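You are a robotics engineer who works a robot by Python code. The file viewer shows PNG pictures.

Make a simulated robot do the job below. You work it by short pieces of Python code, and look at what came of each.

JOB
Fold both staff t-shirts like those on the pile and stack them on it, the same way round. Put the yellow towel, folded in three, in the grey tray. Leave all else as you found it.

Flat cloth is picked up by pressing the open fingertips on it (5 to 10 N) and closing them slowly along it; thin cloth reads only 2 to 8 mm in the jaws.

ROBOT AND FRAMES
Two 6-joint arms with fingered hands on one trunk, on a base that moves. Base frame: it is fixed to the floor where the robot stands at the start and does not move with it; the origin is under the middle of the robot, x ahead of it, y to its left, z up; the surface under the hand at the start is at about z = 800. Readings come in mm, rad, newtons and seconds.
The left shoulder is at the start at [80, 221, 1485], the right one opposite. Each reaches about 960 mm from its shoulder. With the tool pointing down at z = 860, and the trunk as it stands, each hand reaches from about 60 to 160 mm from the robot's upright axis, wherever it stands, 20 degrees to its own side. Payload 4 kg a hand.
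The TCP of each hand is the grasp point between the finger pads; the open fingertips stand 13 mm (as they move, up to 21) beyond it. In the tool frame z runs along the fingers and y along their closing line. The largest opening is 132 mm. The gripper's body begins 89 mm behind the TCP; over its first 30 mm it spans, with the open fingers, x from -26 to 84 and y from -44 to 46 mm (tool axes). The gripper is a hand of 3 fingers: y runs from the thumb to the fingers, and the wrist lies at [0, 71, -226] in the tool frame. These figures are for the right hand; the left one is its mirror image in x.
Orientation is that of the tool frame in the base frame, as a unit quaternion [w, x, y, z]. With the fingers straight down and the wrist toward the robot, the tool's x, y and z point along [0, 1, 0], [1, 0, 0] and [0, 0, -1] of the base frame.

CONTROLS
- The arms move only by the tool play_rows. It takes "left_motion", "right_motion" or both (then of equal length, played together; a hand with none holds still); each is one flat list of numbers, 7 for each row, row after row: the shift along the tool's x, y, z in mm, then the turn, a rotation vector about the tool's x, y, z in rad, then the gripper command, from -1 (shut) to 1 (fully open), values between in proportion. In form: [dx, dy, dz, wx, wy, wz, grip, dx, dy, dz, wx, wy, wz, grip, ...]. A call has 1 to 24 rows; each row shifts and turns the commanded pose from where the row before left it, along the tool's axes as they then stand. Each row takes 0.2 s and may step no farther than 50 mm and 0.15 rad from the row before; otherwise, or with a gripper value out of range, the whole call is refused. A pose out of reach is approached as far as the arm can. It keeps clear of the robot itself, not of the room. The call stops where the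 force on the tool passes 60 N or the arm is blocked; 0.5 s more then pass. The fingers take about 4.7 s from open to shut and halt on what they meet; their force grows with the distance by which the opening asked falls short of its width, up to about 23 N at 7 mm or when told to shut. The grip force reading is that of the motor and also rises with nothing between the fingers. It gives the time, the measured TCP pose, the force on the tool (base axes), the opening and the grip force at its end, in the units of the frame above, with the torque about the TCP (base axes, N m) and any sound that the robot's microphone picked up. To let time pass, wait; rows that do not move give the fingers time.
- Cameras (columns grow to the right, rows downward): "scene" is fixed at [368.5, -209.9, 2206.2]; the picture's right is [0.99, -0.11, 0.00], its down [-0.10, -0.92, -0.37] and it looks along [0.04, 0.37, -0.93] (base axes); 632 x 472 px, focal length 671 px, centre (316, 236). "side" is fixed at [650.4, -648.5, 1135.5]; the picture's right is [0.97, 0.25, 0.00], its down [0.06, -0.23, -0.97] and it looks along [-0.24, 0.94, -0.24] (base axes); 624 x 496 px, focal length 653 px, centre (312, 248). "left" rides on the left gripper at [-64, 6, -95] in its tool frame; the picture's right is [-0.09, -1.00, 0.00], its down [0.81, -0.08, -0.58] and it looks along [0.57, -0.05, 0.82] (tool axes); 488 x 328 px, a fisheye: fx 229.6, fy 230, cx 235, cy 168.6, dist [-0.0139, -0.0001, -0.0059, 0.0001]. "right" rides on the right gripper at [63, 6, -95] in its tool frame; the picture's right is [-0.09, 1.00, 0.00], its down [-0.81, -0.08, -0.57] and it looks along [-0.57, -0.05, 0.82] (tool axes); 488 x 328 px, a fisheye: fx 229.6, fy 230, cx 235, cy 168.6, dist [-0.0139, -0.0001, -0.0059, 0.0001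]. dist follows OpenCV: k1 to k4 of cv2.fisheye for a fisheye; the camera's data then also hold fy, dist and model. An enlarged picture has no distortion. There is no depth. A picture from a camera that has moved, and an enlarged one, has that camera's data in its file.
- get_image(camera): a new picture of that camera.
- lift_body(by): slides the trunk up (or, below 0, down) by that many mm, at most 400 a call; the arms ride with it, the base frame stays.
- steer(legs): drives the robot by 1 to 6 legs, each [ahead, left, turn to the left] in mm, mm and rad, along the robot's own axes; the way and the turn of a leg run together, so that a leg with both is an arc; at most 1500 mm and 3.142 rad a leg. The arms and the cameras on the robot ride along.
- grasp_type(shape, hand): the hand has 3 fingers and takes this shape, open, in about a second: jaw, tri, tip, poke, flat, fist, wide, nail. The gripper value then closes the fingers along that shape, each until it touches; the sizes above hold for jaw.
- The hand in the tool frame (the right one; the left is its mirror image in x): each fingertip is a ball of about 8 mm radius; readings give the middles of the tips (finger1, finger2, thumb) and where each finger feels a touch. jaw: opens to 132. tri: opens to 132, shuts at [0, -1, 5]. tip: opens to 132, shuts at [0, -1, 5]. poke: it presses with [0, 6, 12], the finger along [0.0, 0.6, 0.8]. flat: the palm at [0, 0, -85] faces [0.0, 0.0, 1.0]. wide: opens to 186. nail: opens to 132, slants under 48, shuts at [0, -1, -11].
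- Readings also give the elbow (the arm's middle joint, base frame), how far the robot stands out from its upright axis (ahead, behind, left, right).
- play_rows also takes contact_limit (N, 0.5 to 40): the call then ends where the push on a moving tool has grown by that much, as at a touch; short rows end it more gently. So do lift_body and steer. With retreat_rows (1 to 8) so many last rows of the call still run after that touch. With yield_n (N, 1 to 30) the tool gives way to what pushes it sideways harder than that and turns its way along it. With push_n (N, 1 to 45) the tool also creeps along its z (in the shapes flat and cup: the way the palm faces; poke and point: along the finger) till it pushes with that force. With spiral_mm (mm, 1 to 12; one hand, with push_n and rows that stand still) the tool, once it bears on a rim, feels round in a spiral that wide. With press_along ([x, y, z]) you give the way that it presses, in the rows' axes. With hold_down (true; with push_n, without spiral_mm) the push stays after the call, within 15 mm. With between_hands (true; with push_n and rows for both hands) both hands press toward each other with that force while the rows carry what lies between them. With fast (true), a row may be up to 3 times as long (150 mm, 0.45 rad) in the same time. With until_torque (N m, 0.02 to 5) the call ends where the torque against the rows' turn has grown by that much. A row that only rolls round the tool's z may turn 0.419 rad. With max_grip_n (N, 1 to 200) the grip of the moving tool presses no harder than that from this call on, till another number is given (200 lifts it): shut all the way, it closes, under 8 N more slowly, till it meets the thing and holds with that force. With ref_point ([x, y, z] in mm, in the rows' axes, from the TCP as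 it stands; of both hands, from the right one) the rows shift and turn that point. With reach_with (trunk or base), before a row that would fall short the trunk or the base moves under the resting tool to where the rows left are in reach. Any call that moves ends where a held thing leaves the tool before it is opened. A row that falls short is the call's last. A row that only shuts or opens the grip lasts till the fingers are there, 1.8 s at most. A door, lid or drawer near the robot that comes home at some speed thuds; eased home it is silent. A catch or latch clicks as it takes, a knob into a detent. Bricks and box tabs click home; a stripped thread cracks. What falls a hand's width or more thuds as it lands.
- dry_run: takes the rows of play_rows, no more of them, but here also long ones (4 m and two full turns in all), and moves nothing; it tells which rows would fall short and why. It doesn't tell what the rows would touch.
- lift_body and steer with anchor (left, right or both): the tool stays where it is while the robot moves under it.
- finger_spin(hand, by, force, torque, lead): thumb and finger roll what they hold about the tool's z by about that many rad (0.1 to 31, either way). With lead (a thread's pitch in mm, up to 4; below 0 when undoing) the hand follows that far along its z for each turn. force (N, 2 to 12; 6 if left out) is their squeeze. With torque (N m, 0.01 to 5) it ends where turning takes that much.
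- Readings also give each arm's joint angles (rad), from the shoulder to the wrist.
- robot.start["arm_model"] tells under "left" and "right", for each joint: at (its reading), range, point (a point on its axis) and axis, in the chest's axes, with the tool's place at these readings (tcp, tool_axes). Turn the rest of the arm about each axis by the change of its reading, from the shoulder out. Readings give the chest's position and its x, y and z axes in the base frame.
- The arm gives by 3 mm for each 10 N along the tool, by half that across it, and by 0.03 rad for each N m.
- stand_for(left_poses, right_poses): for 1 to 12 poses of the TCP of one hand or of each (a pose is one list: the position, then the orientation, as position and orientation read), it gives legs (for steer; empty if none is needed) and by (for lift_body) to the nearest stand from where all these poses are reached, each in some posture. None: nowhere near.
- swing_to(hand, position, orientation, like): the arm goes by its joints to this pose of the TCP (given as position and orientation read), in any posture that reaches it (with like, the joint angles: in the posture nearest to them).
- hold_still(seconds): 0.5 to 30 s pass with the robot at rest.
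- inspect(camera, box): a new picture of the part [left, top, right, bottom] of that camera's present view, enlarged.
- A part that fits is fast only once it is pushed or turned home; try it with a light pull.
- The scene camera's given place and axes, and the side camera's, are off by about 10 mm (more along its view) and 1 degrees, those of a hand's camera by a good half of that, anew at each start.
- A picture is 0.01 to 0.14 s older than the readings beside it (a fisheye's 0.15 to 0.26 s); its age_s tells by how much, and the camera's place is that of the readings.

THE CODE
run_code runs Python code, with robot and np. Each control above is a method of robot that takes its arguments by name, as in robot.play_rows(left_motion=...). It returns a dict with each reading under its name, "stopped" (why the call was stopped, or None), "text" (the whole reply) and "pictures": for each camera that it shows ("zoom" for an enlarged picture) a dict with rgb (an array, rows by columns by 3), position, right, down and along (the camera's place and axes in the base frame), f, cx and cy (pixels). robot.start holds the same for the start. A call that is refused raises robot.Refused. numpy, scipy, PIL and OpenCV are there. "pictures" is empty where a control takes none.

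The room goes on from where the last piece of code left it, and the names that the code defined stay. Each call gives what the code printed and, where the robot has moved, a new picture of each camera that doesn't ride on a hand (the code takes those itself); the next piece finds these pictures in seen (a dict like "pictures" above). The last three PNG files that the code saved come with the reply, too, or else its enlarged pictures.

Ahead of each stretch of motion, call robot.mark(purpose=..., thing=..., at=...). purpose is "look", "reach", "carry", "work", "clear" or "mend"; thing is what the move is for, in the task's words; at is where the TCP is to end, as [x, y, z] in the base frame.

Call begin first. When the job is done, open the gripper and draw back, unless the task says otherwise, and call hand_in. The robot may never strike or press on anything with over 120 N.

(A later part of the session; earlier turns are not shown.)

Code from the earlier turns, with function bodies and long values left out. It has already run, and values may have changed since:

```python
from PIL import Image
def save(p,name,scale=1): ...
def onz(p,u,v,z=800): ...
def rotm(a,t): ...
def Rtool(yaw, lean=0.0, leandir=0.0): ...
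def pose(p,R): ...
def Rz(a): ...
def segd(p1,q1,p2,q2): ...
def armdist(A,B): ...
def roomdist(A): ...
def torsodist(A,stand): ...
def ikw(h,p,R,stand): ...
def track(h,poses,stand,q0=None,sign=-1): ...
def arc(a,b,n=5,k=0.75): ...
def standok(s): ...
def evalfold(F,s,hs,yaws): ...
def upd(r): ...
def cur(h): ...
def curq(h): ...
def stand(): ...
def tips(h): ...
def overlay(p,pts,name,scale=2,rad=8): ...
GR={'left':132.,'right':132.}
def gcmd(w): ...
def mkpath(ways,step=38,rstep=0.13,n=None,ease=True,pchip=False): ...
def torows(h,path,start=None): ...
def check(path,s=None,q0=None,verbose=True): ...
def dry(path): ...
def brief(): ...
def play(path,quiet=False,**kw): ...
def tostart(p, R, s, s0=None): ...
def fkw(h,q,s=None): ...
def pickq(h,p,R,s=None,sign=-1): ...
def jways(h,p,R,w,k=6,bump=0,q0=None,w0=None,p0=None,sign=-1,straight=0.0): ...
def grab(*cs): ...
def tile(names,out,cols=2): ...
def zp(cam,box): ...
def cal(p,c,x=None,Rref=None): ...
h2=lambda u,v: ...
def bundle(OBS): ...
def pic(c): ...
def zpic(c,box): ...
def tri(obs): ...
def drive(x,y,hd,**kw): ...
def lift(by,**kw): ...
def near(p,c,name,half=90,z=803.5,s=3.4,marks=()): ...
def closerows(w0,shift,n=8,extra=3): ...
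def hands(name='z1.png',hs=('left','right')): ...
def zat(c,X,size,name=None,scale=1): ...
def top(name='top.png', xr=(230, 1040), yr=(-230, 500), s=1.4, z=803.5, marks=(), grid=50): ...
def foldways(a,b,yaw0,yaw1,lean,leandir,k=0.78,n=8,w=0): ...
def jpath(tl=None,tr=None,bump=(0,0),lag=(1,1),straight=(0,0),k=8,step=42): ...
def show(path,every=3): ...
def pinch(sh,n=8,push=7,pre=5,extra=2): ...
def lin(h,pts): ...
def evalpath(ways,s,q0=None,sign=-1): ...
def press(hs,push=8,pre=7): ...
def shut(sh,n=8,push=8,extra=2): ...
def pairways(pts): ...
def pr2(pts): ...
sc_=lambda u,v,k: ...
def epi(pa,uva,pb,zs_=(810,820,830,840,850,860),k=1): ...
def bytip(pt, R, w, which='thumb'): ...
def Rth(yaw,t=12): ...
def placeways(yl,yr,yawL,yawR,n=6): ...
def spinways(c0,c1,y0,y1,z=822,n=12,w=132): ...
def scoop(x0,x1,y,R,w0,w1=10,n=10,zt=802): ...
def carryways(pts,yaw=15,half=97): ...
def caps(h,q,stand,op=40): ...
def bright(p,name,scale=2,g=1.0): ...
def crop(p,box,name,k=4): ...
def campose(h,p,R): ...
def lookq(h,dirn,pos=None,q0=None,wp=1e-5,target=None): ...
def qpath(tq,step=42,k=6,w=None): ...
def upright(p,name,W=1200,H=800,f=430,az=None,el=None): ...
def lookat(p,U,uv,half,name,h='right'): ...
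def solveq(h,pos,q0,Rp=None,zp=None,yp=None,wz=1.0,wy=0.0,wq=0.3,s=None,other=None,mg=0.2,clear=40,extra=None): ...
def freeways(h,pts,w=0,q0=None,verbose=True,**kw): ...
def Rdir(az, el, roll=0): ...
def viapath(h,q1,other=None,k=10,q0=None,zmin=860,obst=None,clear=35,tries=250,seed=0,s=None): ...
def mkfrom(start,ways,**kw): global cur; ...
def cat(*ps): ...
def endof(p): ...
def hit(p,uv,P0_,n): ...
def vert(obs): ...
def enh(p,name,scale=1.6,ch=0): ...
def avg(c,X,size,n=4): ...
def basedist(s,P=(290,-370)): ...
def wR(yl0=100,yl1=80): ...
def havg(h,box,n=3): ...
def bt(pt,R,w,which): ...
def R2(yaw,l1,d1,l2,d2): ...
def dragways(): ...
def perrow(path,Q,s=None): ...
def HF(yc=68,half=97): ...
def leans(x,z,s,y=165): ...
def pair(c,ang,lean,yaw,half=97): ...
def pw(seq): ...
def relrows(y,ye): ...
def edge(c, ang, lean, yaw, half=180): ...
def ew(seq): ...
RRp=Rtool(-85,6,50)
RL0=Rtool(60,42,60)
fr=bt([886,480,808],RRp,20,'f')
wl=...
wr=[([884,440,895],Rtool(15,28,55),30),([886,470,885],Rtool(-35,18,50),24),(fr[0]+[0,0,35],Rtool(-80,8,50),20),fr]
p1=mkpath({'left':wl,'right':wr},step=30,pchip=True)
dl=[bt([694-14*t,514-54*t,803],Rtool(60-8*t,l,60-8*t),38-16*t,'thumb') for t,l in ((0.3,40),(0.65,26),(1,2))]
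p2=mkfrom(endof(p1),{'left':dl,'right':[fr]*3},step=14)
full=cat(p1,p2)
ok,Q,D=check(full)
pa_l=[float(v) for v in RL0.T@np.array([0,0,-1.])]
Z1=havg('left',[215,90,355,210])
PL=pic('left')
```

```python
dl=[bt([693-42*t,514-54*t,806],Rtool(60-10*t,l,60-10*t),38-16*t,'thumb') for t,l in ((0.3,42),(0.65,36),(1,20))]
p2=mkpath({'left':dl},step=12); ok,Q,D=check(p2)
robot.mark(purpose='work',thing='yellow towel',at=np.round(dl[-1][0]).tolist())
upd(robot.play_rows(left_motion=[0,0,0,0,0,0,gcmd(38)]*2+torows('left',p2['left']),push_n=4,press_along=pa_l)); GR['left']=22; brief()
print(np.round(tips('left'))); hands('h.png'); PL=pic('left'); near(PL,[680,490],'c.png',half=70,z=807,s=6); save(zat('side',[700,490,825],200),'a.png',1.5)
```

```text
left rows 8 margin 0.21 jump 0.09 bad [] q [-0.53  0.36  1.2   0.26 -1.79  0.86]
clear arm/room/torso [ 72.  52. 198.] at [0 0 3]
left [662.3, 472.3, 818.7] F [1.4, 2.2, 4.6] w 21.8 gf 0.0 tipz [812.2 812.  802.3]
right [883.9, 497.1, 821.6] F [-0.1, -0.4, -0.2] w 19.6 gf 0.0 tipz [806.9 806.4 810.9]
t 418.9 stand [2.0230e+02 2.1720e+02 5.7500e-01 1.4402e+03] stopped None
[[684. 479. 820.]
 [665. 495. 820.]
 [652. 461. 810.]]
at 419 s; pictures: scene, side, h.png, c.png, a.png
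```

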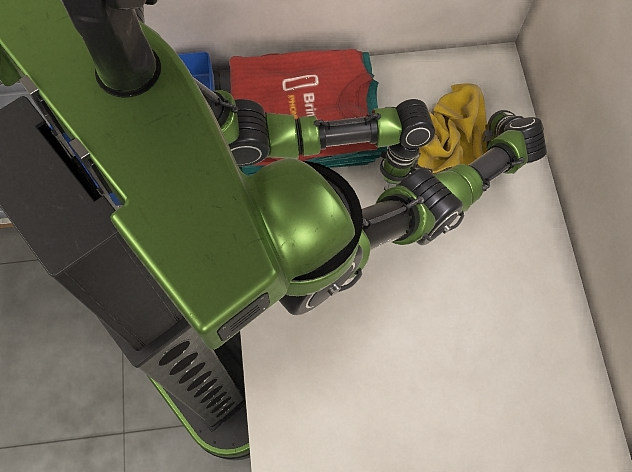

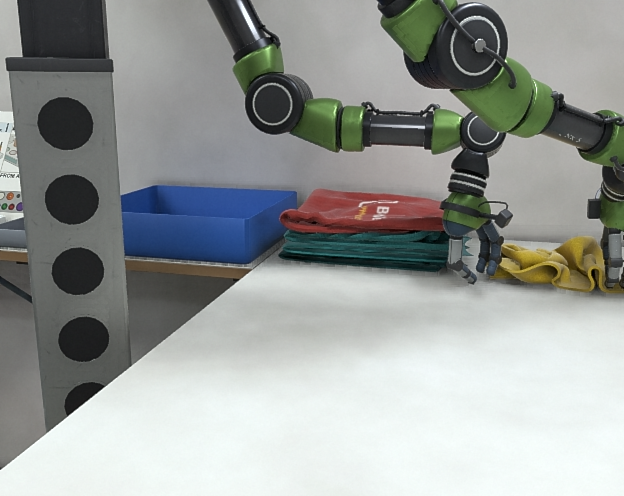

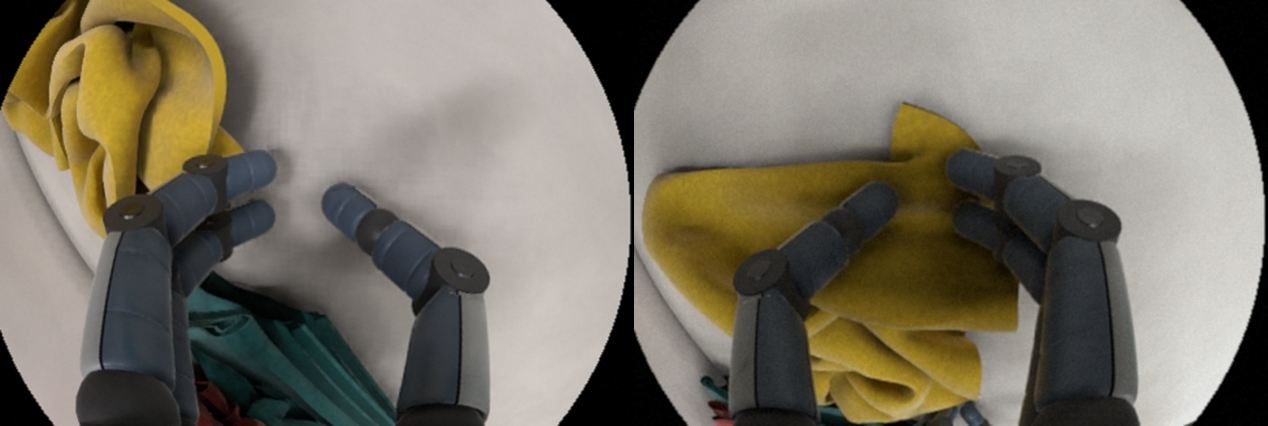

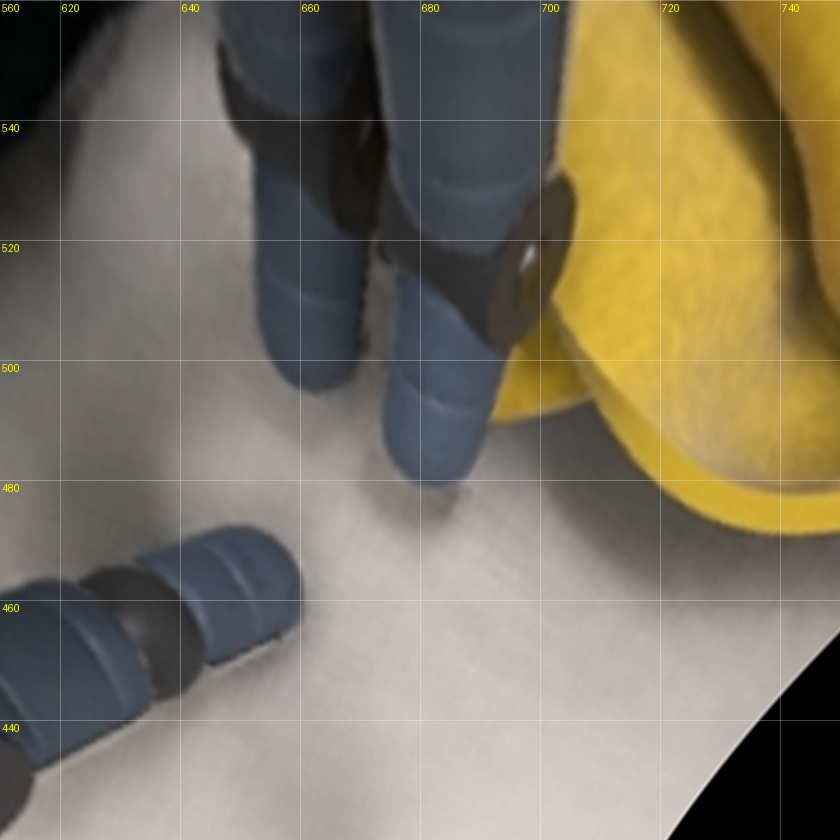

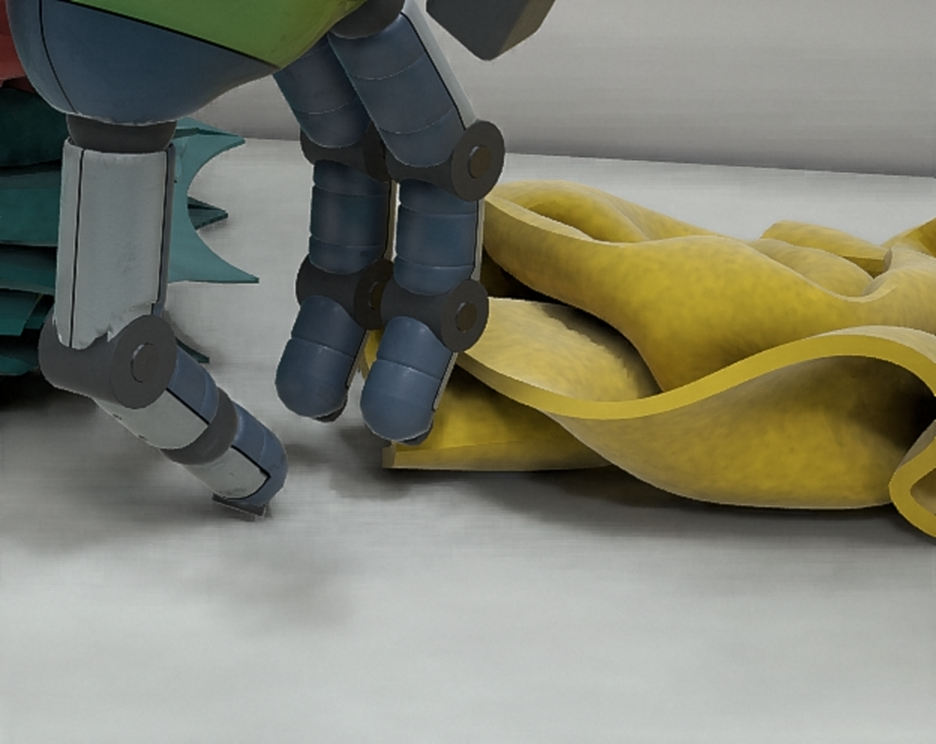

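```python
robot.mark(purpose='reach',thing='yellow towel',at=[884,505,816])
press(['right'],9,4); shut({'right':-8},n=6,push=9); print(np.round(tips('right')))
Z2=havg('right',[150,60,330,240]); Image.fromarray(np.clip(Z2['rgb']*1.5,0,255).astype(np.uint8)).resize((800,800)).save('b.png')
```

```text
touch {'right': ([805.5, 803.0, 808.0], 8.1)}
left [662.4, 472.2, 821.0] F [1.8, 2.7, 8.8] w 22.2 gf 0.1 tipz [814.5 814.3 802.5]
right [886.1, 506.9, 815.4] F [-1.9, -3.0, 10.1] w 13.6 gf 22.9 tipz [804.6 803.9 808. ]
t 422.7 stand [2.0230e+02 2.1720e+02 5.7500e-01 1.4403e+03] stopped None
[[899. 498. 813.]
 [876. 497. 812.]
 [885. 515. 816.]]
at 423 s; pictures: scene, side, b.png
```

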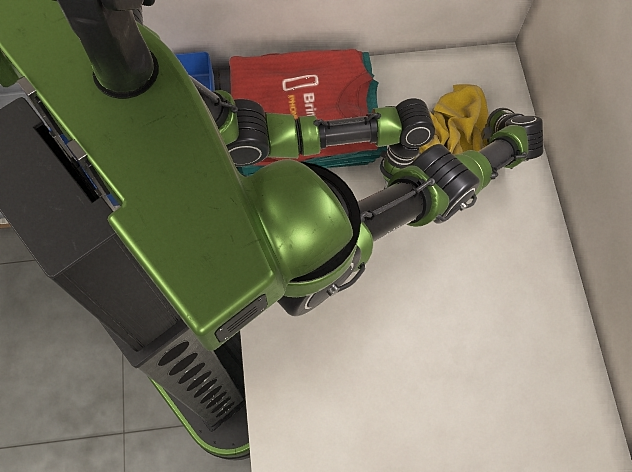

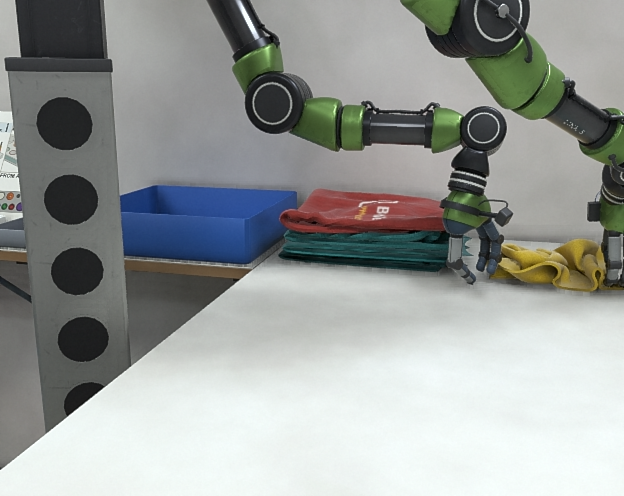

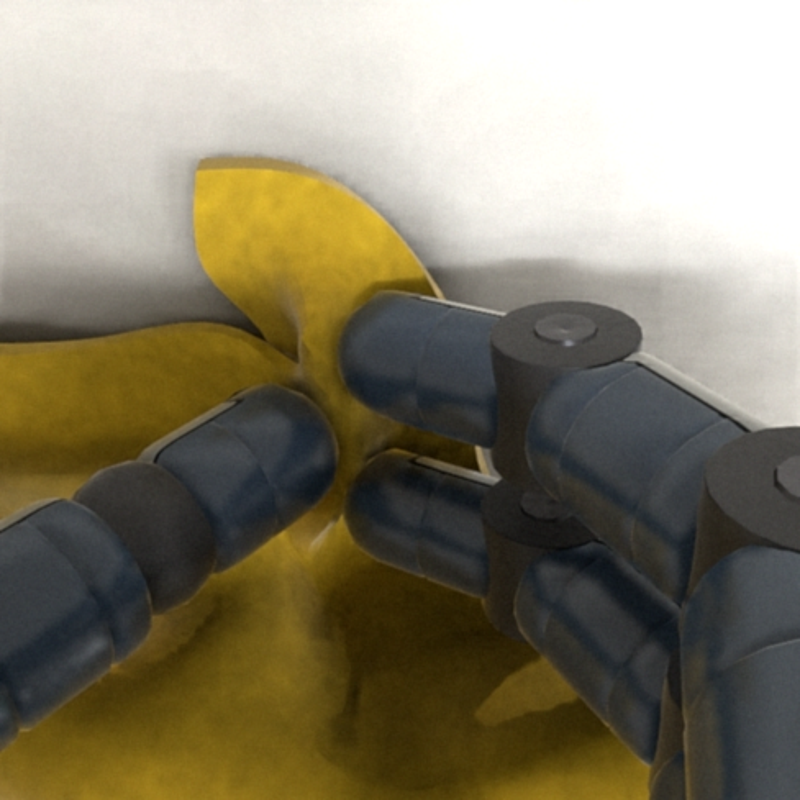

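```python
wr=[([882,492,880],Rtool(-82,18,50),0),([868,430,990],Rtool(-72,38,45),0),([848,330,1075],Rtool(-62,54,38),0),([825,235,1105],Rtool(-58,60,30),0)]
wl=[([660,468,860],Rtool(50,26,45),24),([650,452,900],Rtool(52,34,35),28),([645,440,915],Rtool(54,36,30),30),([642,432,920],Rtool(55,36,28),30)]
p=mkpath({'left':wl,'right':wr},step=34); ok,Q,D=check(p); print(perrow(p,Q))
if ok and D.min()>25:
    robot.mark(purpose='work',thing='yellow towel',at=[825,235,1105]); play(p); hands('h.png'); save(zpic('side',[400,20,624,340]),'a.png',1.9)
```

```text
left rows 15 margin 0.19 jump 0.09 bad [] q [-0.63  0.09  1.79  0.27 -1.73  0.98]
right rows 15 margin 0.31 jump 0.31 bad [] q [ 0.57 -0.11  2.26  1.07 -1.58  0.97]
clear arm/room/torso [ 76.  54. 144.] at [ 0  0 14]
[76, 79, 88, 99, 112, 115, 118, 120, 126, 135, 145, 157, 170, 182, 188]
left [641.2, 431.3, 915.4] F [0.4, 0.4, 0.5] w 29.5 gf 0.1 tipz [918.6 911.9 891.7]
right [823.1, 234.1, 1102.2] F [2.3, -1.2, -1.4] w 4.0 gf 23.3 tipz [1103.5 1082.9 1094.3]
t 426.9 stand [2.0230e+02 2.1720e+02 5.7500e-01 1.4402e+03] stopped None
at 428 s; pictures: scene, side, h.png, a.png
```

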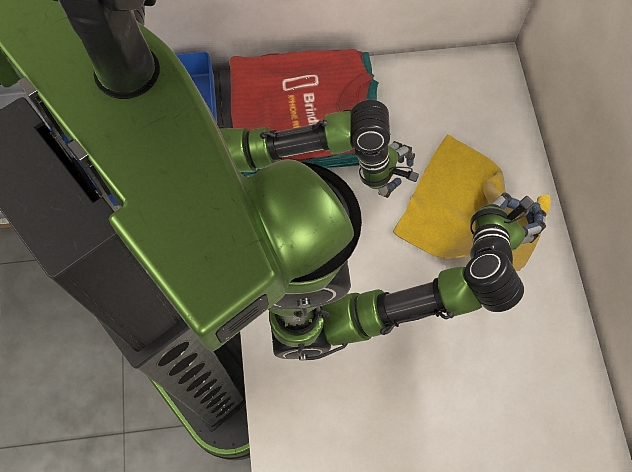

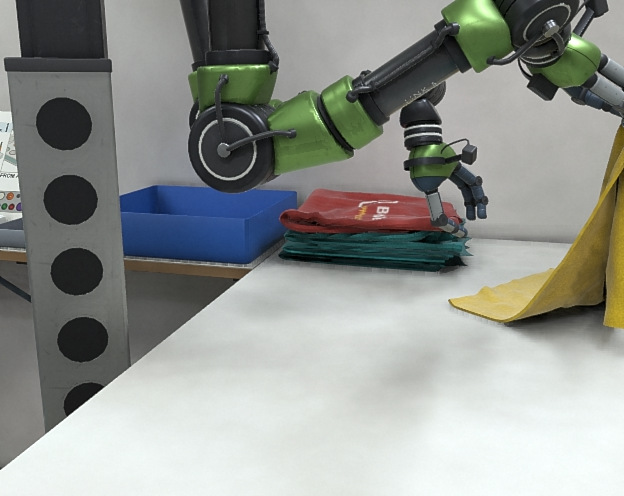

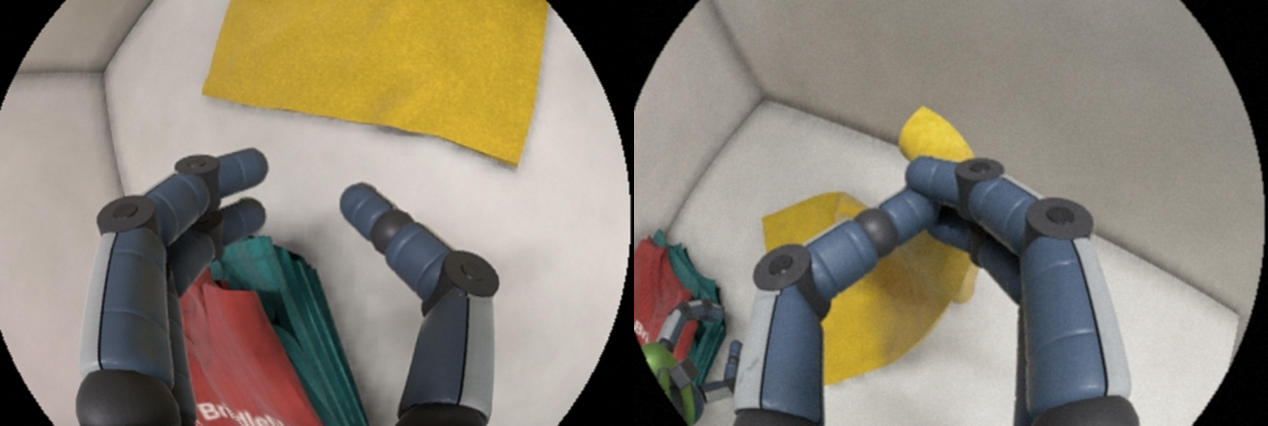

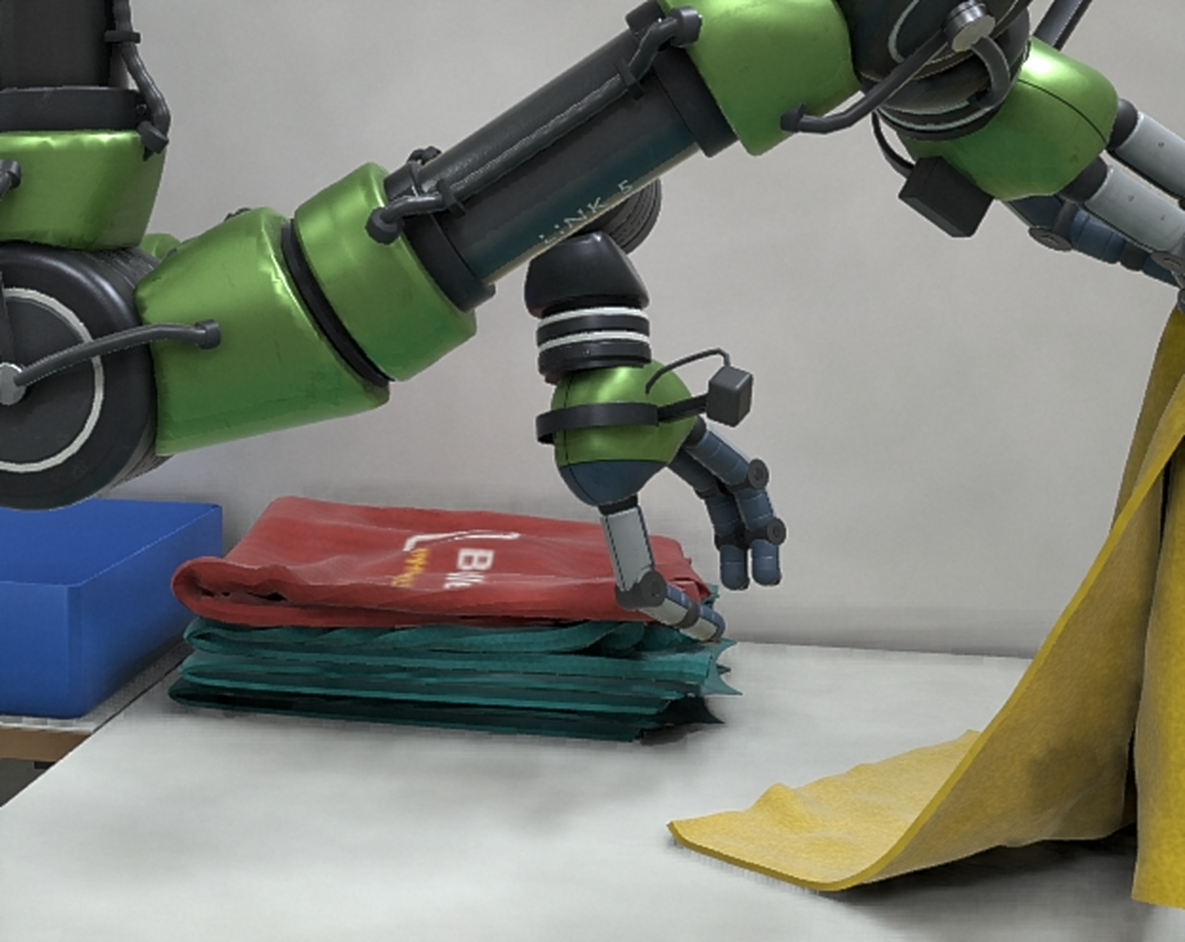

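```python
top('top.png',xr=(560,1000),yr=(150,660),s=2.0,z=804,grid=50)
PL=pic('left'); A_=onz(PL,517/1.3,166/1.3,803); D_=onz(PL,203/1.3,93/1.3,803); print(np.round(A_),np.round(D_),np.linalg.norm(A_-D_))
e=(D_-A_)/np.linalg.norm(D_-A_); u=np.array([e[1],-e[0],0]); az=np.degrees(np.arctan2(u[1],u[0])); print(az)
res=[]
for dyl,dyr in ((0,0),(-25,25),(-40,40)):
  for bx in (190,220,250):
    for by in (220,260,300):
      for hd in (0,12,24):
        for cz in (1440,1480,1520):
          s=(bx,by,np.radians(hd),cz)
          if not standok(s): continue
          pl=D_-e*25+u*32; pr=A_+e*25+u*32; pl[2]=pr[2]=817
          W={'left':[(pl,Rtool(az+dyl),0)],'right':[(pr,Rtool(az+dyr),0)]}
          ev=evalpath(W,s)
          if ev: res.append((round(min(ev[0]*200,ev[1][0],ev[1][2]),1),(dyl,dyr),(bx,by,hd,cz),round(ev[0],2),np.round(ev[1]).tolist()))
res.sort(reverse=True)
for d in ((0,0),(-25,25),(-40,40)):
    for r in [r for r in res if r[1]==d][:4]: print(r)
```

```text
[618. 332. 803.] [794. 570. 803.] 295.71597970565324
-36.3077815891205
(np.float64(37.3), (0, 0), (220, 260, 0, 1480), np.float64(0.19), [74.0, 100.0, 203.0])
(np.float64(36.0), (0, 0), (250, 220, 0, 1480), np.float64(0.18), [74.0, 100.0, 195.0])
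(np.float64(34.5), (0, 0), (220, 300, 0, 1480), np.float64(0.17), [74.0, 100.0, 206.0])
(np.float64(33.4), (0, 0), (190, 260, 0, 1440), np.float64(0.17), [74.0, 101.0, 208.0])
(np.float64(57.1), (-25, 25), (250, 220, 0, 1520), np.float64(0.34), [57.0, 100.0, 196.0])
(np.float64(51.2), (-25, 25), (250, 260, 0, 1520), np.float64(0.26), [64.0, 100.0, 199.0])
(np.float64(45.8), (-25, 25), (220, 220, 0, 1480), np.float64(0.23), [54.0, 100.0, 200.0])
(np.float64(38.4), (-25, 25), (250, 220, 0, 1480), np.float64(0.19), [52.0, 100.0, 194.0])
(np.float64(39.3), (-40, 40), (220, 260, 0, 1520), np.float64(0.26), [39.0, 100.0, 205.0])
(np.float64(37.1), (-40, 40), (250, 260, 0, 1520), np.float64(0.19), [37.0, 100.0, 198.0])
(np.float64(33.4), (-40, 40), (220, 300, 0, 1520), np.float64(0.17), [44.0, 100.0, 208.0])
(np.float64(30.9), (-40, 40), (250, 220, 0, 1520), np.float64(0.26), [31.0, 100.0, 194.0])
at 430 s; pictures: top.png
```

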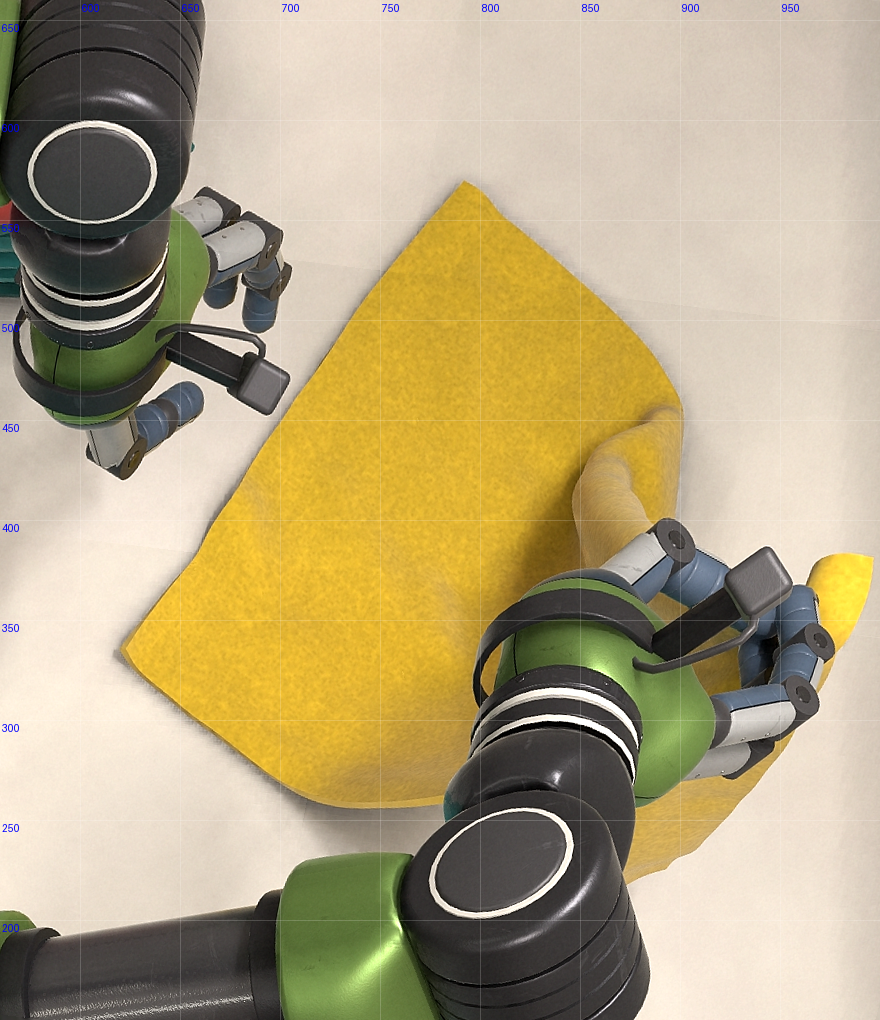

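```python
A_=np.array([620,334,803.]); D_=np.array([793,569,803.]); e=(D_-A_)/np.linalg.norm(D_-A_); u=np.array([e[1],-e[0],0]); az=np.degrees(np.arctan2(u[1],u[0]))
ST2=(240,232,0.0,1500)
HL=(np.array([775,515,905.]),Rtool(az-15,24,10),38); HR=(np.array([652,332,895.]),Rtool(az+15,30,25),38)
wr=[([848,175,1010],Rtool(-58,46,20),0),([866,125,915],Rtool(-58,30,10),0),([870,108,862],Rtool(-58,24,5),14),([868,104,858],Rtool(-58,24,5),30)]
p1=mkpath({'right':wr},step=34,ease=True); 
for i,a in enumerate(p1['right']): p1['right'][i]=(a[0],a[1],0 if i<len(p1['right'])-4 else 8*(i-len(p1['right'])+5))
w2={'right':[([850,115,905],Rtool(-54,28,10),36),([770,210,955],Rtool(-40,40,20),38),([690,300,930],Rtool(-26,36,25),38),HR],
    'left':[([655,445,925],Rtool(40,36,28),32),([700,480,935],Rtool(0,34,20),35),([755,508,920],Rtool(-36,28,12),38),HL]}
p2=mkfrom(endof(p1),w2,step=42); full=cat(p1,p2); ok,Q,D=check(full); print(perrow(full,Q))
s0=np.array(stand()); q={h:Q[h][-1] for h in Q}
for t in np.linspace(0,1,6):
    s_=tuple(s0+(np.array(ST2[:3]+(s0[3],))-s0)*t); ev=evalpath({'left':[HL],'right':[HR]},s_,q0=q)
    print(np.round(s_,2),None if ev is None else (round(ev[0],2),np.round(ev[1])))
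```

```text
left rows 26 margin 0.00 jump 0.28 bad [16] q [-0.58  0.57  1.05 -0.6  -1.68 -0.81]
right rows 26 margin 0.16 jump 0.13 bad [] q [-0.11 -0.25  2.06  0.47 -1.68  1.01]
clear arm/room/torso [ 79. 112.  99.] at [25  8 21]
[190, 192, 197, 202, 212, 223, 233, 244, 246, 247, 251, 245, 234, 221, 206, 190, 168, 159, 143, 122, 102, 88, 83, 81, 80, 79]
[2.0230e+02 2.1720e+02 5.7000e-01 1.4402e+03] (np.float64(0.33), array([ 79., 161., 113.]))
[2.0984e+02 2.2016e+02 4.6000e-01 1.4402e+03] (np.float64(0.26), array([ 76., 161., 128.]))
[2.1738e+02 2.2312e+02 3.4000e-01 1.4402e+03] (np.float64(0.21), array([ 72., 161., 139.]))
[2.2492e+02 2.2608e+02 2.3000e-01 1.4402e+03] (np.float64(0.17), array([ 69., 161., 147.]))
[2.3246e+02 2.2904e+02 1.2000e-01 1.4402e+03] (np.float64(0.15), array([ 67., 161., 152.]))
[ 240.   232.     0.  1440.2] (np.float64(0.13), array([ 64., 161., 153.]))
at 430 s; pictures: none, as the robot has not moved
```

```python
res=[]
for dyl,dyr in ((0,0),(-15,15),(-25,25),(-15,0),(0,25)):
  for bx in (190,210,230,250):
    for by in (200,230,260):
      for hd in (0,6,12):
          s=(bx,by,np.radians(hd),1440)
          if not standok(s): continue
          pl=D_-e*25+u*34; pr=A_+e*25+u*34; pl[2]=pr[2]=817
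          ev=evalpath({'left':[(pl,Rtool(az+dyl),0)],'right':[(pr,Rtool(az+dyr),0)]},s)
          if ev: res.append((round(min(ev[0]*200,ev[1][0],ev[1][2]),1),(dyl,dyr),(bx,by,hd),round(ev[0],2),np.round(ev[1]).tolist()))
res.sort(reverse=True)
for r in res[:10]: print(r)
```

```text
(np.float64(60.6), (-15, 0), (190, 200, 0), np.float64(0.3), [72.0, 100.0, 203.0])
(np.float64(54.7), (-15, 0), (190, 230, 0), np.float64(0.27), [72.0, 100.0, 206.0])
(np.float64(53.3), (-15, 0), (210, 200, 6), np.float64(0.27), [72.0, 101.0, 205.0])
(np.float64(49.9), (-15, 0), (250, 200, 12), np.float64(0.25), [72.0, 100.0, 197.0])
(np.float64(49.8), (-15, 0), (210, 230, 6), np.float64(0.25), [72.0, 100.0, 207.0])
(np.float64(48.8), (-15, 15), (190, 200, 0), np.float64(0.24), [65.0, 100.0, 204.0])
(np.float64(48.4), (-15, 0), (230, 200, 6), np.float64(0.24), [72.0, 100.0, 202.0])
(np.float64(48.0), (-15, 0), (210, 200, 0), np.float64(0.24), [72.0, 100.0, 199.0])
(np.float64(46.7), (-15, 0), (190, 260, 0), np.float64(0.23), [72.0, 101.0, 208.0])
(np.float64(46.2), (-15, 0), (230, 230, 12), np.float64(0.23), [72.0, 100.0, 203.0])
at 430 s; pictures: none, as the robot has not moved
```

```python
import inspect
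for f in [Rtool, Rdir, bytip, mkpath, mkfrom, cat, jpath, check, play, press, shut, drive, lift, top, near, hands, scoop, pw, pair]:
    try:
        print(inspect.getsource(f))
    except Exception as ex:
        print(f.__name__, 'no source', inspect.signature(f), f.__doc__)
brief()
a=pic('scene'); b=pic('side')
save(a['rgb'],'s1.png'); save(b['rgb'],'s2.png')
```

```text
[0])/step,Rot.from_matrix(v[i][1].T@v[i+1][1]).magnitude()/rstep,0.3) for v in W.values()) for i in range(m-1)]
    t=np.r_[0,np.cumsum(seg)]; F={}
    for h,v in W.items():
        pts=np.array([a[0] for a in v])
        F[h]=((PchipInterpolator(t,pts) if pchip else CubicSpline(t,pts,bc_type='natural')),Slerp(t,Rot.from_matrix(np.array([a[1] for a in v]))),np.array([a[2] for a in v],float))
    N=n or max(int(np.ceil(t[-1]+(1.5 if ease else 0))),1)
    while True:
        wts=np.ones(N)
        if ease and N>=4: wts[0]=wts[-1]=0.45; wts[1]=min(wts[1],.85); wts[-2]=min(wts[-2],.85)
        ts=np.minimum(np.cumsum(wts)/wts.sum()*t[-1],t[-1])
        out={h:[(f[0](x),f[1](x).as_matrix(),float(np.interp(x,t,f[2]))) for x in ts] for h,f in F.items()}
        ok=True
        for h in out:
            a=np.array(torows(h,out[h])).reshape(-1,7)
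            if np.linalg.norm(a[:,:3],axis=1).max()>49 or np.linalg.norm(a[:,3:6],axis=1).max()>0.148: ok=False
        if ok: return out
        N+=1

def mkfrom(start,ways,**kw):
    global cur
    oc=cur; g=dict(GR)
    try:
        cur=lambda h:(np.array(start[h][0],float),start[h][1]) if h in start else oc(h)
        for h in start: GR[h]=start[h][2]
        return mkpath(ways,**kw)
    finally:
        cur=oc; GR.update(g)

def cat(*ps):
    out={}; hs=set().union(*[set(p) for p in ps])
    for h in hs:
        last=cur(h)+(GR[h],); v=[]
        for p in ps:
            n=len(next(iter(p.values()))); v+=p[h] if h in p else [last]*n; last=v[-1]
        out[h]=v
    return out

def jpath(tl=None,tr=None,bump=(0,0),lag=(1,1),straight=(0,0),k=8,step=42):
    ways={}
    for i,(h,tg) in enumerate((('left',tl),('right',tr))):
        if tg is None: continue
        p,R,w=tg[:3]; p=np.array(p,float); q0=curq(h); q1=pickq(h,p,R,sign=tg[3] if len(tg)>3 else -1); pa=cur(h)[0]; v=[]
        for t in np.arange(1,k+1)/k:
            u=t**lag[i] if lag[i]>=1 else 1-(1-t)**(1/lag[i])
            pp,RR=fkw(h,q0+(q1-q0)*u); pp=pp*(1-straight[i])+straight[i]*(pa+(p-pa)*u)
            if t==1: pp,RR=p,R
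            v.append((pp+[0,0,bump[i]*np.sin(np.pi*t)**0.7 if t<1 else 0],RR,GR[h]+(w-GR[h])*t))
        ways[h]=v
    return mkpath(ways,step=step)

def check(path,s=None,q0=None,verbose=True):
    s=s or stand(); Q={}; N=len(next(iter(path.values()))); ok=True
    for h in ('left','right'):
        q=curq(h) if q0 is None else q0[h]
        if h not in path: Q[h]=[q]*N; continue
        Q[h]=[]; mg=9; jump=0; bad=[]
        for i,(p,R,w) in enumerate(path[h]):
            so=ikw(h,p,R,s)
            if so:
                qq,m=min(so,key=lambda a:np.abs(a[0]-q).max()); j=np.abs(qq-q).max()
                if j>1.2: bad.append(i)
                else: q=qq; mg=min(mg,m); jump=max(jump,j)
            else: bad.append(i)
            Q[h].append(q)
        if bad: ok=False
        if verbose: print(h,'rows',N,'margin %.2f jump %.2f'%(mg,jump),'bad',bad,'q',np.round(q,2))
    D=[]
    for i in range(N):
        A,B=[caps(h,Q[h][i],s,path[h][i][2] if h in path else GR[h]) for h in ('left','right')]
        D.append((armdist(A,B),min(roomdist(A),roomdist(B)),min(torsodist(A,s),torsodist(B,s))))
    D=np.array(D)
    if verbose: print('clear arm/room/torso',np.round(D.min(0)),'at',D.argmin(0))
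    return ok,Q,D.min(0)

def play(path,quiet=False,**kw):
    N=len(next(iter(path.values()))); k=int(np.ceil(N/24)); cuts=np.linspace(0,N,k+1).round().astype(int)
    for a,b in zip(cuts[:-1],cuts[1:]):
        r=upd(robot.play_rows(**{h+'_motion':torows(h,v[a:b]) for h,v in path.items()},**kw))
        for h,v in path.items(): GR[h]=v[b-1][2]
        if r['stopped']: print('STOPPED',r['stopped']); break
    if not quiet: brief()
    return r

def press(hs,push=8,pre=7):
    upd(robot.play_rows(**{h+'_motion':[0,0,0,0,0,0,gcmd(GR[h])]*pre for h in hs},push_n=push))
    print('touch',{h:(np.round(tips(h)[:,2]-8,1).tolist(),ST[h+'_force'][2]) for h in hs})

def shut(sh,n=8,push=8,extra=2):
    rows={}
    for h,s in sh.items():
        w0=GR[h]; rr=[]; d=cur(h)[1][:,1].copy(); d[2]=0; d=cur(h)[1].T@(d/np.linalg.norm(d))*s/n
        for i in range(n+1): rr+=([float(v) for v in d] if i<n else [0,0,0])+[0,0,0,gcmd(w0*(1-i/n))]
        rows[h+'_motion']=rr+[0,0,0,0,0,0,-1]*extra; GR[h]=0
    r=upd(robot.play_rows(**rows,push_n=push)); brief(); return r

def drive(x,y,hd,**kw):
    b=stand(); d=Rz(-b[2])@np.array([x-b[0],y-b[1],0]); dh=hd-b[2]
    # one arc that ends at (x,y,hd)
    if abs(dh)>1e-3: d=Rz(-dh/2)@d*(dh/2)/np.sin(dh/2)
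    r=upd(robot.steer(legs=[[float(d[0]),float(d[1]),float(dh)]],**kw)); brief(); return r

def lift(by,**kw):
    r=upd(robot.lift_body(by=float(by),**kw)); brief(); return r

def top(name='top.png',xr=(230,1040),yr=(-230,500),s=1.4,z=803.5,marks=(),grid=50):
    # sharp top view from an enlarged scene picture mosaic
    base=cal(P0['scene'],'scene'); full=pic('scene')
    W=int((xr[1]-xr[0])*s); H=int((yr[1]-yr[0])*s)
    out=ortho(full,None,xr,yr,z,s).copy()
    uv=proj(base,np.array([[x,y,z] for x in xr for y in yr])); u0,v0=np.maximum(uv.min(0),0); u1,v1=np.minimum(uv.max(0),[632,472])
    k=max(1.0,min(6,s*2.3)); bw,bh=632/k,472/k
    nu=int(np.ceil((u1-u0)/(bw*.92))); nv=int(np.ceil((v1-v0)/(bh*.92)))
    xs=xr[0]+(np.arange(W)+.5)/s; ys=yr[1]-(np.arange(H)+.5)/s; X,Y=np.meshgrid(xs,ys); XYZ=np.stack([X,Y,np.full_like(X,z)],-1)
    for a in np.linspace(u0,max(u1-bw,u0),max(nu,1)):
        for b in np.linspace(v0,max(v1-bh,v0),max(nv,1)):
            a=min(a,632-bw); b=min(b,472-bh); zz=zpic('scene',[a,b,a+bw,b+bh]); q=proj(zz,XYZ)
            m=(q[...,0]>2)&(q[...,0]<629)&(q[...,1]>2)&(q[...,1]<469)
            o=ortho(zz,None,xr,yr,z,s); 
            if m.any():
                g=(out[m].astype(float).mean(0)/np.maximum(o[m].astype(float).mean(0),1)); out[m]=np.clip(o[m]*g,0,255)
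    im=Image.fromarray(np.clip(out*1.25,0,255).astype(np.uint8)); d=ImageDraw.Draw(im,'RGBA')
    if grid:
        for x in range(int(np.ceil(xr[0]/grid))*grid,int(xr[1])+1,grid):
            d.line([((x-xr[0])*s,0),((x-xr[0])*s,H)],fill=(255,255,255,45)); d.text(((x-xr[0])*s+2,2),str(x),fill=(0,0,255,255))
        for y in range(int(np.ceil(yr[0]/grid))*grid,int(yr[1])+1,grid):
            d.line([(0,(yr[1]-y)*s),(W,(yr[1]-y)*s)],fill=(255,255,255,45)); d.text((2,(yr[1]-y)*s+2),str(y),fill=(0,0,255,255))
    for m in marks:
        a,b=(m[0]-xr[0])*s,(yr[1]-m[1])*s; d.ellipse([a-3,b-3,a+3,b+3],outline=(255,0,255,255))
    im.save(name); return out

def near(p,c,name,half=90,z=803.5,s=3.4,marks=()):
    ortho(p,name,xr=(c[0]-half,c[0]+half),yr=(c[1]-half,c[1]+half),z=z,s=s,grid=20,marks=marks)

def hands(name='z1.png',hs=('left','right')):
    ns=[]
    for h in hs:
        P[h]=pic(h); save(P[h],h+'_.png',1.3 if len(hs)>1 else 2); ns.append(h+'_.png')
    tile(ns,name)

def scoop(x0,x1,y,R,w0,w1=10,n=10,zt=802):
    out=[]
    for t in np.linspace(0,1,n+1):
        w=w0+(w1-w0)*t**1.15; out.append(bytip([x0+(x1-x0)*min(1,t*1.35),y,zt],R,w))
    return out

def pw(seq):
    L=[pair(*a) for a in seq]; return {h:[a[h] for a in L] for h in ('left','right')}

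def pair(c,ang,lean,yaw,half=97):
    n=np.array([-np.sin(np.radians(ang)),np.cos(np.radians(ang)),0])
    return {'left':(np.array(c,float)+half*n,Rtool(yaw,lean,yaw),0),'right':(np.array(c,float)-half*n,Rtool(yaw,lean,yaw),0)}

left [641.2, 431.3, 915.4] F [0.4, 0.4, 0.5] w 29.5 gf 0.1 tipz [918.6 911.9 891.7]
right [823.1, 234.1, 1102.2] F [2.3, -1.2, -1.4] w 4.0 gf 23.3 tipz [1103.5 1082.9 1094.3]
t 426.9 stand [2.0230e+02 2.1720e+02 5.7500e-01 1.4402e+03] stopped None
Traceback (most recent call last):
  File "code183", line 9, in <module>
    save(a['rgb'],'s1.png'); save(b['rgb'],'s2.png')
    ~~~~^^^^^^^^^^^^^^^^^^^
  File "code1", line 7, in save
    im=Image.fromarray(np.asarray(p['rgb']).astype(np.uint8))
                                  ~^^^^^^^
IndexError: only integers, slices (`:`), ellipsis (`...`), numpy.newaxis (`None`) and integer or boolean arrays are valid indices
at 430 s; pictures: none, as the robot has not moved
```

```python
save(a,'s1.png',1.6); save(b,'s2.png',1.6)
top('top.png',xr=(230,1040),yr=(-200,820),s=1.0);
```

```text
at 430 s; pictures: s1.png, s2.png, top.png
```

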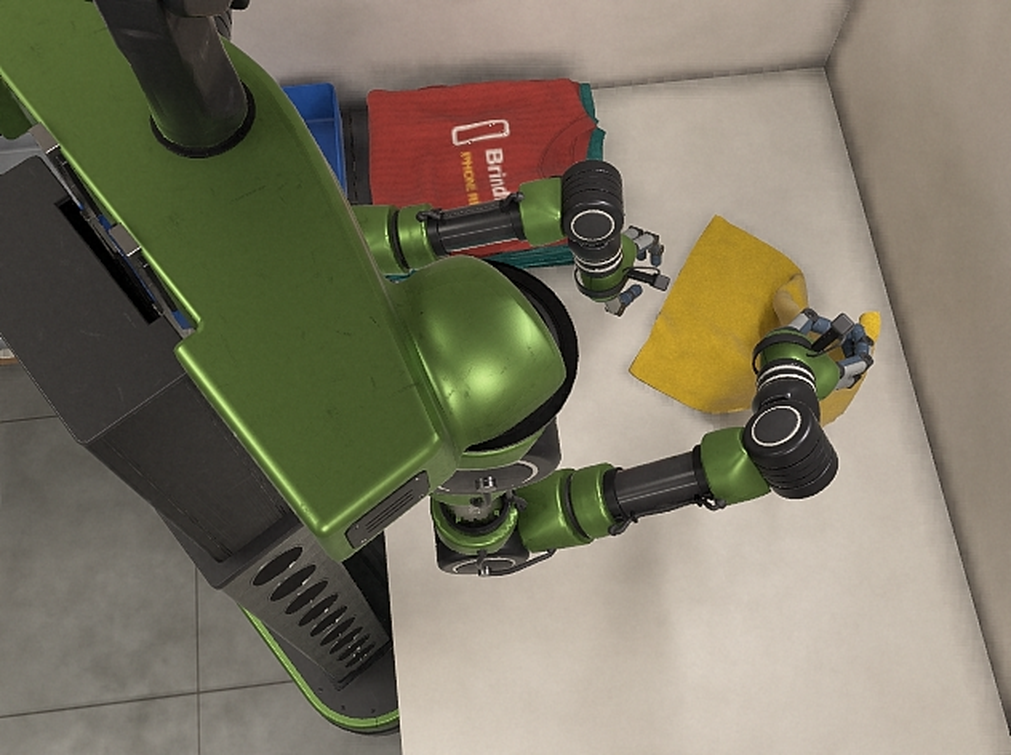

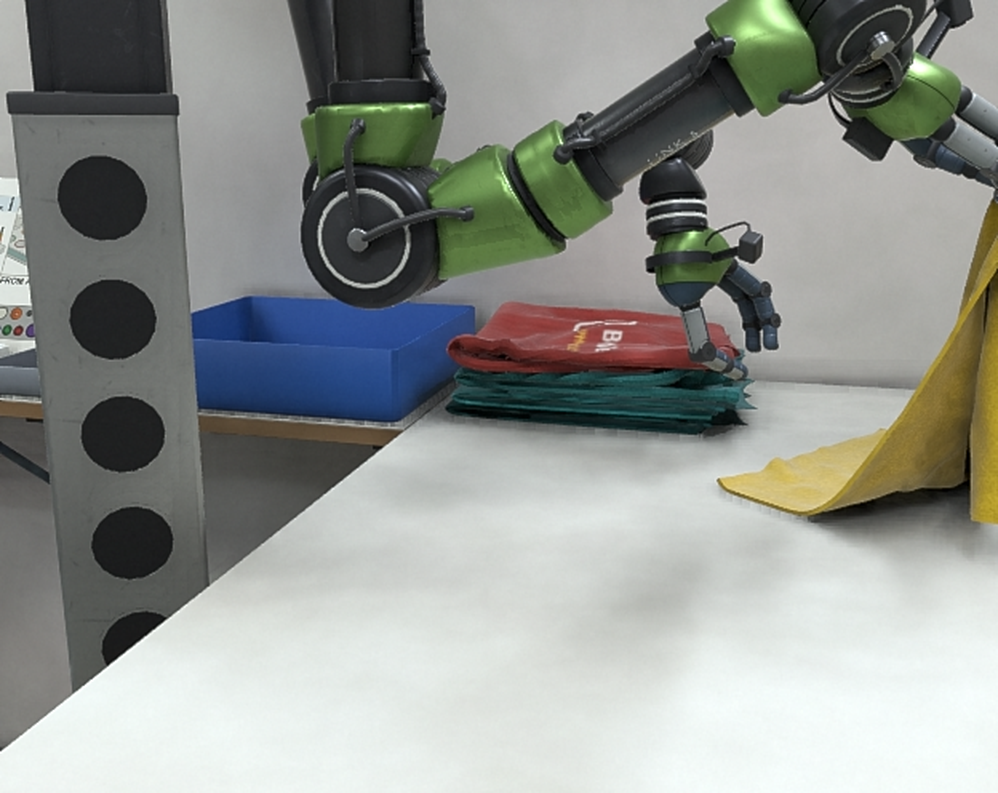

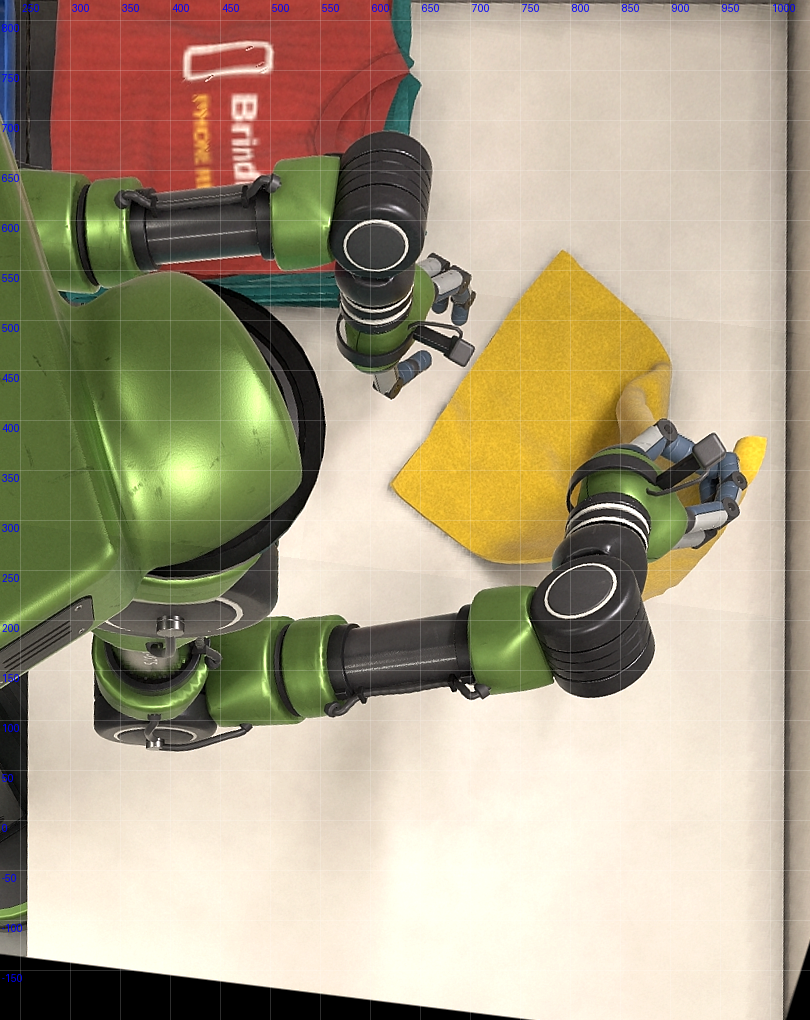

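```python
def ypl(R):
    z=R[:,2]; lean=np.degrees(np.arccos(-z[2])); ld=np.degrees(np.arctan2(z[1],z[0]))
    ax=np.cross([0,0,-1.],[np.cos(np.radians(ld)),np.sin(np.radians(ld)),0]); y=rotm(ax,-np.radians(lean))@R[:,1]
    return round(np.degrees(np.arctan2(y[1],y[0]))),round(lean),round(ld)
for h,v in p1.items():
    print(h)
    for p_,R_,w_ in v: print(np.round(p_),ypl(R_),round(w_))
for h,v in w2.items():
    print(h)
    for p_,R_,w_ in v: print(np.round(p_),ypl(R_),round(w_))
print(A_,D_,e,u,az,HL,HR)
```

```text
right
[ 827.  226. 1090.] (-58, 58, 29) 0
[ 833.  211. 1066.] (-58, 54, 27) 0
[ 841.  194. 1038.] (-58, 50, 24) 0
[ 848.  176. 1012.] (-58, 46, 20) 0
[853. 159. 985.] (-58, 41, 18) 0
[859. 142. 958.] (-58, 36, 15) 0
[864. 129. 926.] (-58, 32, 11) 8
[870. 118. 890.] (-58, 28, 8) 16
[871. 110. 865.] (-58, 25, 6) 24
[868. 104. 858.] (-58, 24, 5) 32
right
[850 115 905] (-54, 28, 10) 36
[770 210 955] (-40, 40, 20) 38
[690 300 930] (-26, 36, 25) 38
[652. 332. 895.] (-21, 30, 25) 38
left
[655 445 925] (40, 36, 28) 32
[700 480 935] (0, 34, 20) 35
[755 508 920] (-36, 28, 12) 38
[775. 515. 905.] (-51, 24, 10) 38
[620. 334. 803.] [793. 569. 803.] [0.5928483  0.80531416 0.        ] [ 0.80531416 -0.5928483   0.        ] -36.35939358617605 (array([775., 515., 905.]), array([[ 0.70635459,  0.58362399,  0.4005574 ],
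       [ 0.61125754, -0.78827391,  0.07062908],
       [ 0.35696977,  0.19495456, -0.91354546]]), 38) (array([652., 332., 895.]), array([[ 0.27634565,  0.84751674,  0.45315389],
       [ 0.89033917, -0.40329222,  0.21130913],
       [ 0.36184147,  0.3450663 , -0.8660254 ]]), 38)
at 430 s; pictures: none, as the robot has not moved
```

```python
w2['left'][0]=(np.array([655,445,922.]),Rtool(40,40,28),32)
w2['left'][1]=(np.array([705,480,925.]),Rtool(0,42,20),35)
w2['left'][2]=(np.array([755,508,915.]),Rtool(-36,32,12),38)
st={'right':p1['right'][-1],'left':cur('left')+(GR['left'],)}
p2=mkfrom(st,w2)
pp=cat(p1,p2)
ok,Q,Dm=check(pp)
perrow(pp,Q)
S1=np.array([190,200,0,1440.])
for h,Hh in (('left',HL),('right',HR)):
    for t in np.linspace(0,1,5):
        s=np.array(stand())*(1-t)+S1*t
        so=ikw(h,Hh[0],Hh[1],s); print(h,t,[(np.round(q_,2).tolist(),round(m,2)) for q_,m in so], standok(s))
```

```text
left rows 26 margin 0.14 jump 0.14 bad [] q [-0.58  0.57  1.05 -0.6  -1.68 -0.81]
right rows 26 margin 0.16 jump 0.13 bad [] q [-0.11 -0.25  2.06  0.47 -1.68  1.01]
clear arm/room/torso [ 70. 112.  99.] at [22  8 21]
left 0.0 [([-0.58, 0.57, 1.05, 2.55, 1.68, 2.33], np.float64(0.32)), ([-0.58, 0.57, 1.05, -0.6, -1.68, -0.81], np.float64(0.33))] True
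left 0.25 [([-0.44, 0.47, 1.21, 2.54, 1.74, 2.29], np.float64(0.27)), ([-0.44, 0.47, 1.21, -0.6, -1.74, -0.85], np.float64(0.27))] True
left 0.5 [([-0.29, 0.38, 1.35, 2.53, 1.77, 2.26], np.float64(0.23)), ([-0.29, 0.38, 1.35, -0.61, -1.77, -0.88], np.float64(0.23))] True
left 0.75 [([-0.12, 0.29, 1.48, 2.53, 1.8, 2.22], np.float64(0.21)), ([-0.12, 0.29, 1.48, -0.61, -1.8, -0.92], np.float64(0.21))] True
left 1.0 [([0.05, 0.21, 1.59, 2.52, 1.8, 2.18], np.float64(0.2)), ([0.05, 0.21, 1.59, -0.62, -1.8, -0.96], np.float64(0.2))] True
right 0.0 [([-0.11, -0.25, 2.06, -2.67, 1.68, -2.13], np.float64(0.19)), ([-0.11, -0.25, 2.06, 0.47, -1.68, 1.01], np.float64(0.33))] True
right 0.25 [([-0.27, -0.14, 1.97, -2.67, 1.68, -2.11], np.float64(0.19)), ([-0.27, -0.14, 1.97, 0.47, -1.68, 1.03], np.float64(0.33))] True
right 0.5 [([-0.42, -0.04, 1.87, -2.67, 1.68, -2.11], np.float64(0.19)), ([-0.42, -0.04, 1.87, 0.47, -1.68, 1.04], np.float64(0.33))] True
right 0.75 [([-0.55, 0.06, 1.75, -2.67, 1.67, -2.12], np.float64(0.19)), ([-0.55, 0.06, 1.75, 0.47, -1.67, 1.02], np.float64(0.34))] True
right 1.0 [([-0.68, 0.16, 1.63, -2.67, 1.66, -2.15], np.float64(0.19)), ([-0.68, 0.16, 1.63, 0.47, -1.66, 1.0], np.float64(0.35))] True
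at 430 s; pictures: none, as the robot has not moved
```

```python
robot.mark(purpose='work',thing='yellow towel',at=[868,104,858])
play(p1,quiet=True)
robot.mark(purpose='reach',thing='yellow towel',at=[652,332,895])
p2=mkpath(w2)
ok,Q,Dm=check(p2)
if ok and Dm[0]>40: play(p2)
hands('z1.png')
```

```text
left rows 16 margin 0.14 jump 0.14 bad [] q [-0.58  0.57  1.05 -0.6  -1.68 -0.81]
right rows 16 margin 0.16 jump 0.09 bad [] q [-0.11 -0.25  2.06  0.47 -1.68  1.01]
clear arm/room/torso [ 70. 117.  99.] at [12  0 11]
left [774.8, 515.5, 905.1] F [-0.2, -0.8, -0.3] w 36.5 gf 0.0 tipz [893.4 901.9 887.9]
right [651.4, 331.6, 894.6] F [1.4, -1.4, -1.2] w 37.0 gf 0.1 tipz [896.1 886.3 873.6]
t 435.9 stand [2.0230e+02 2.1720e+02 5.7500e-01 1.4402e+03] stopped None
at 436 s; pictures: scene, side, z1.png
```

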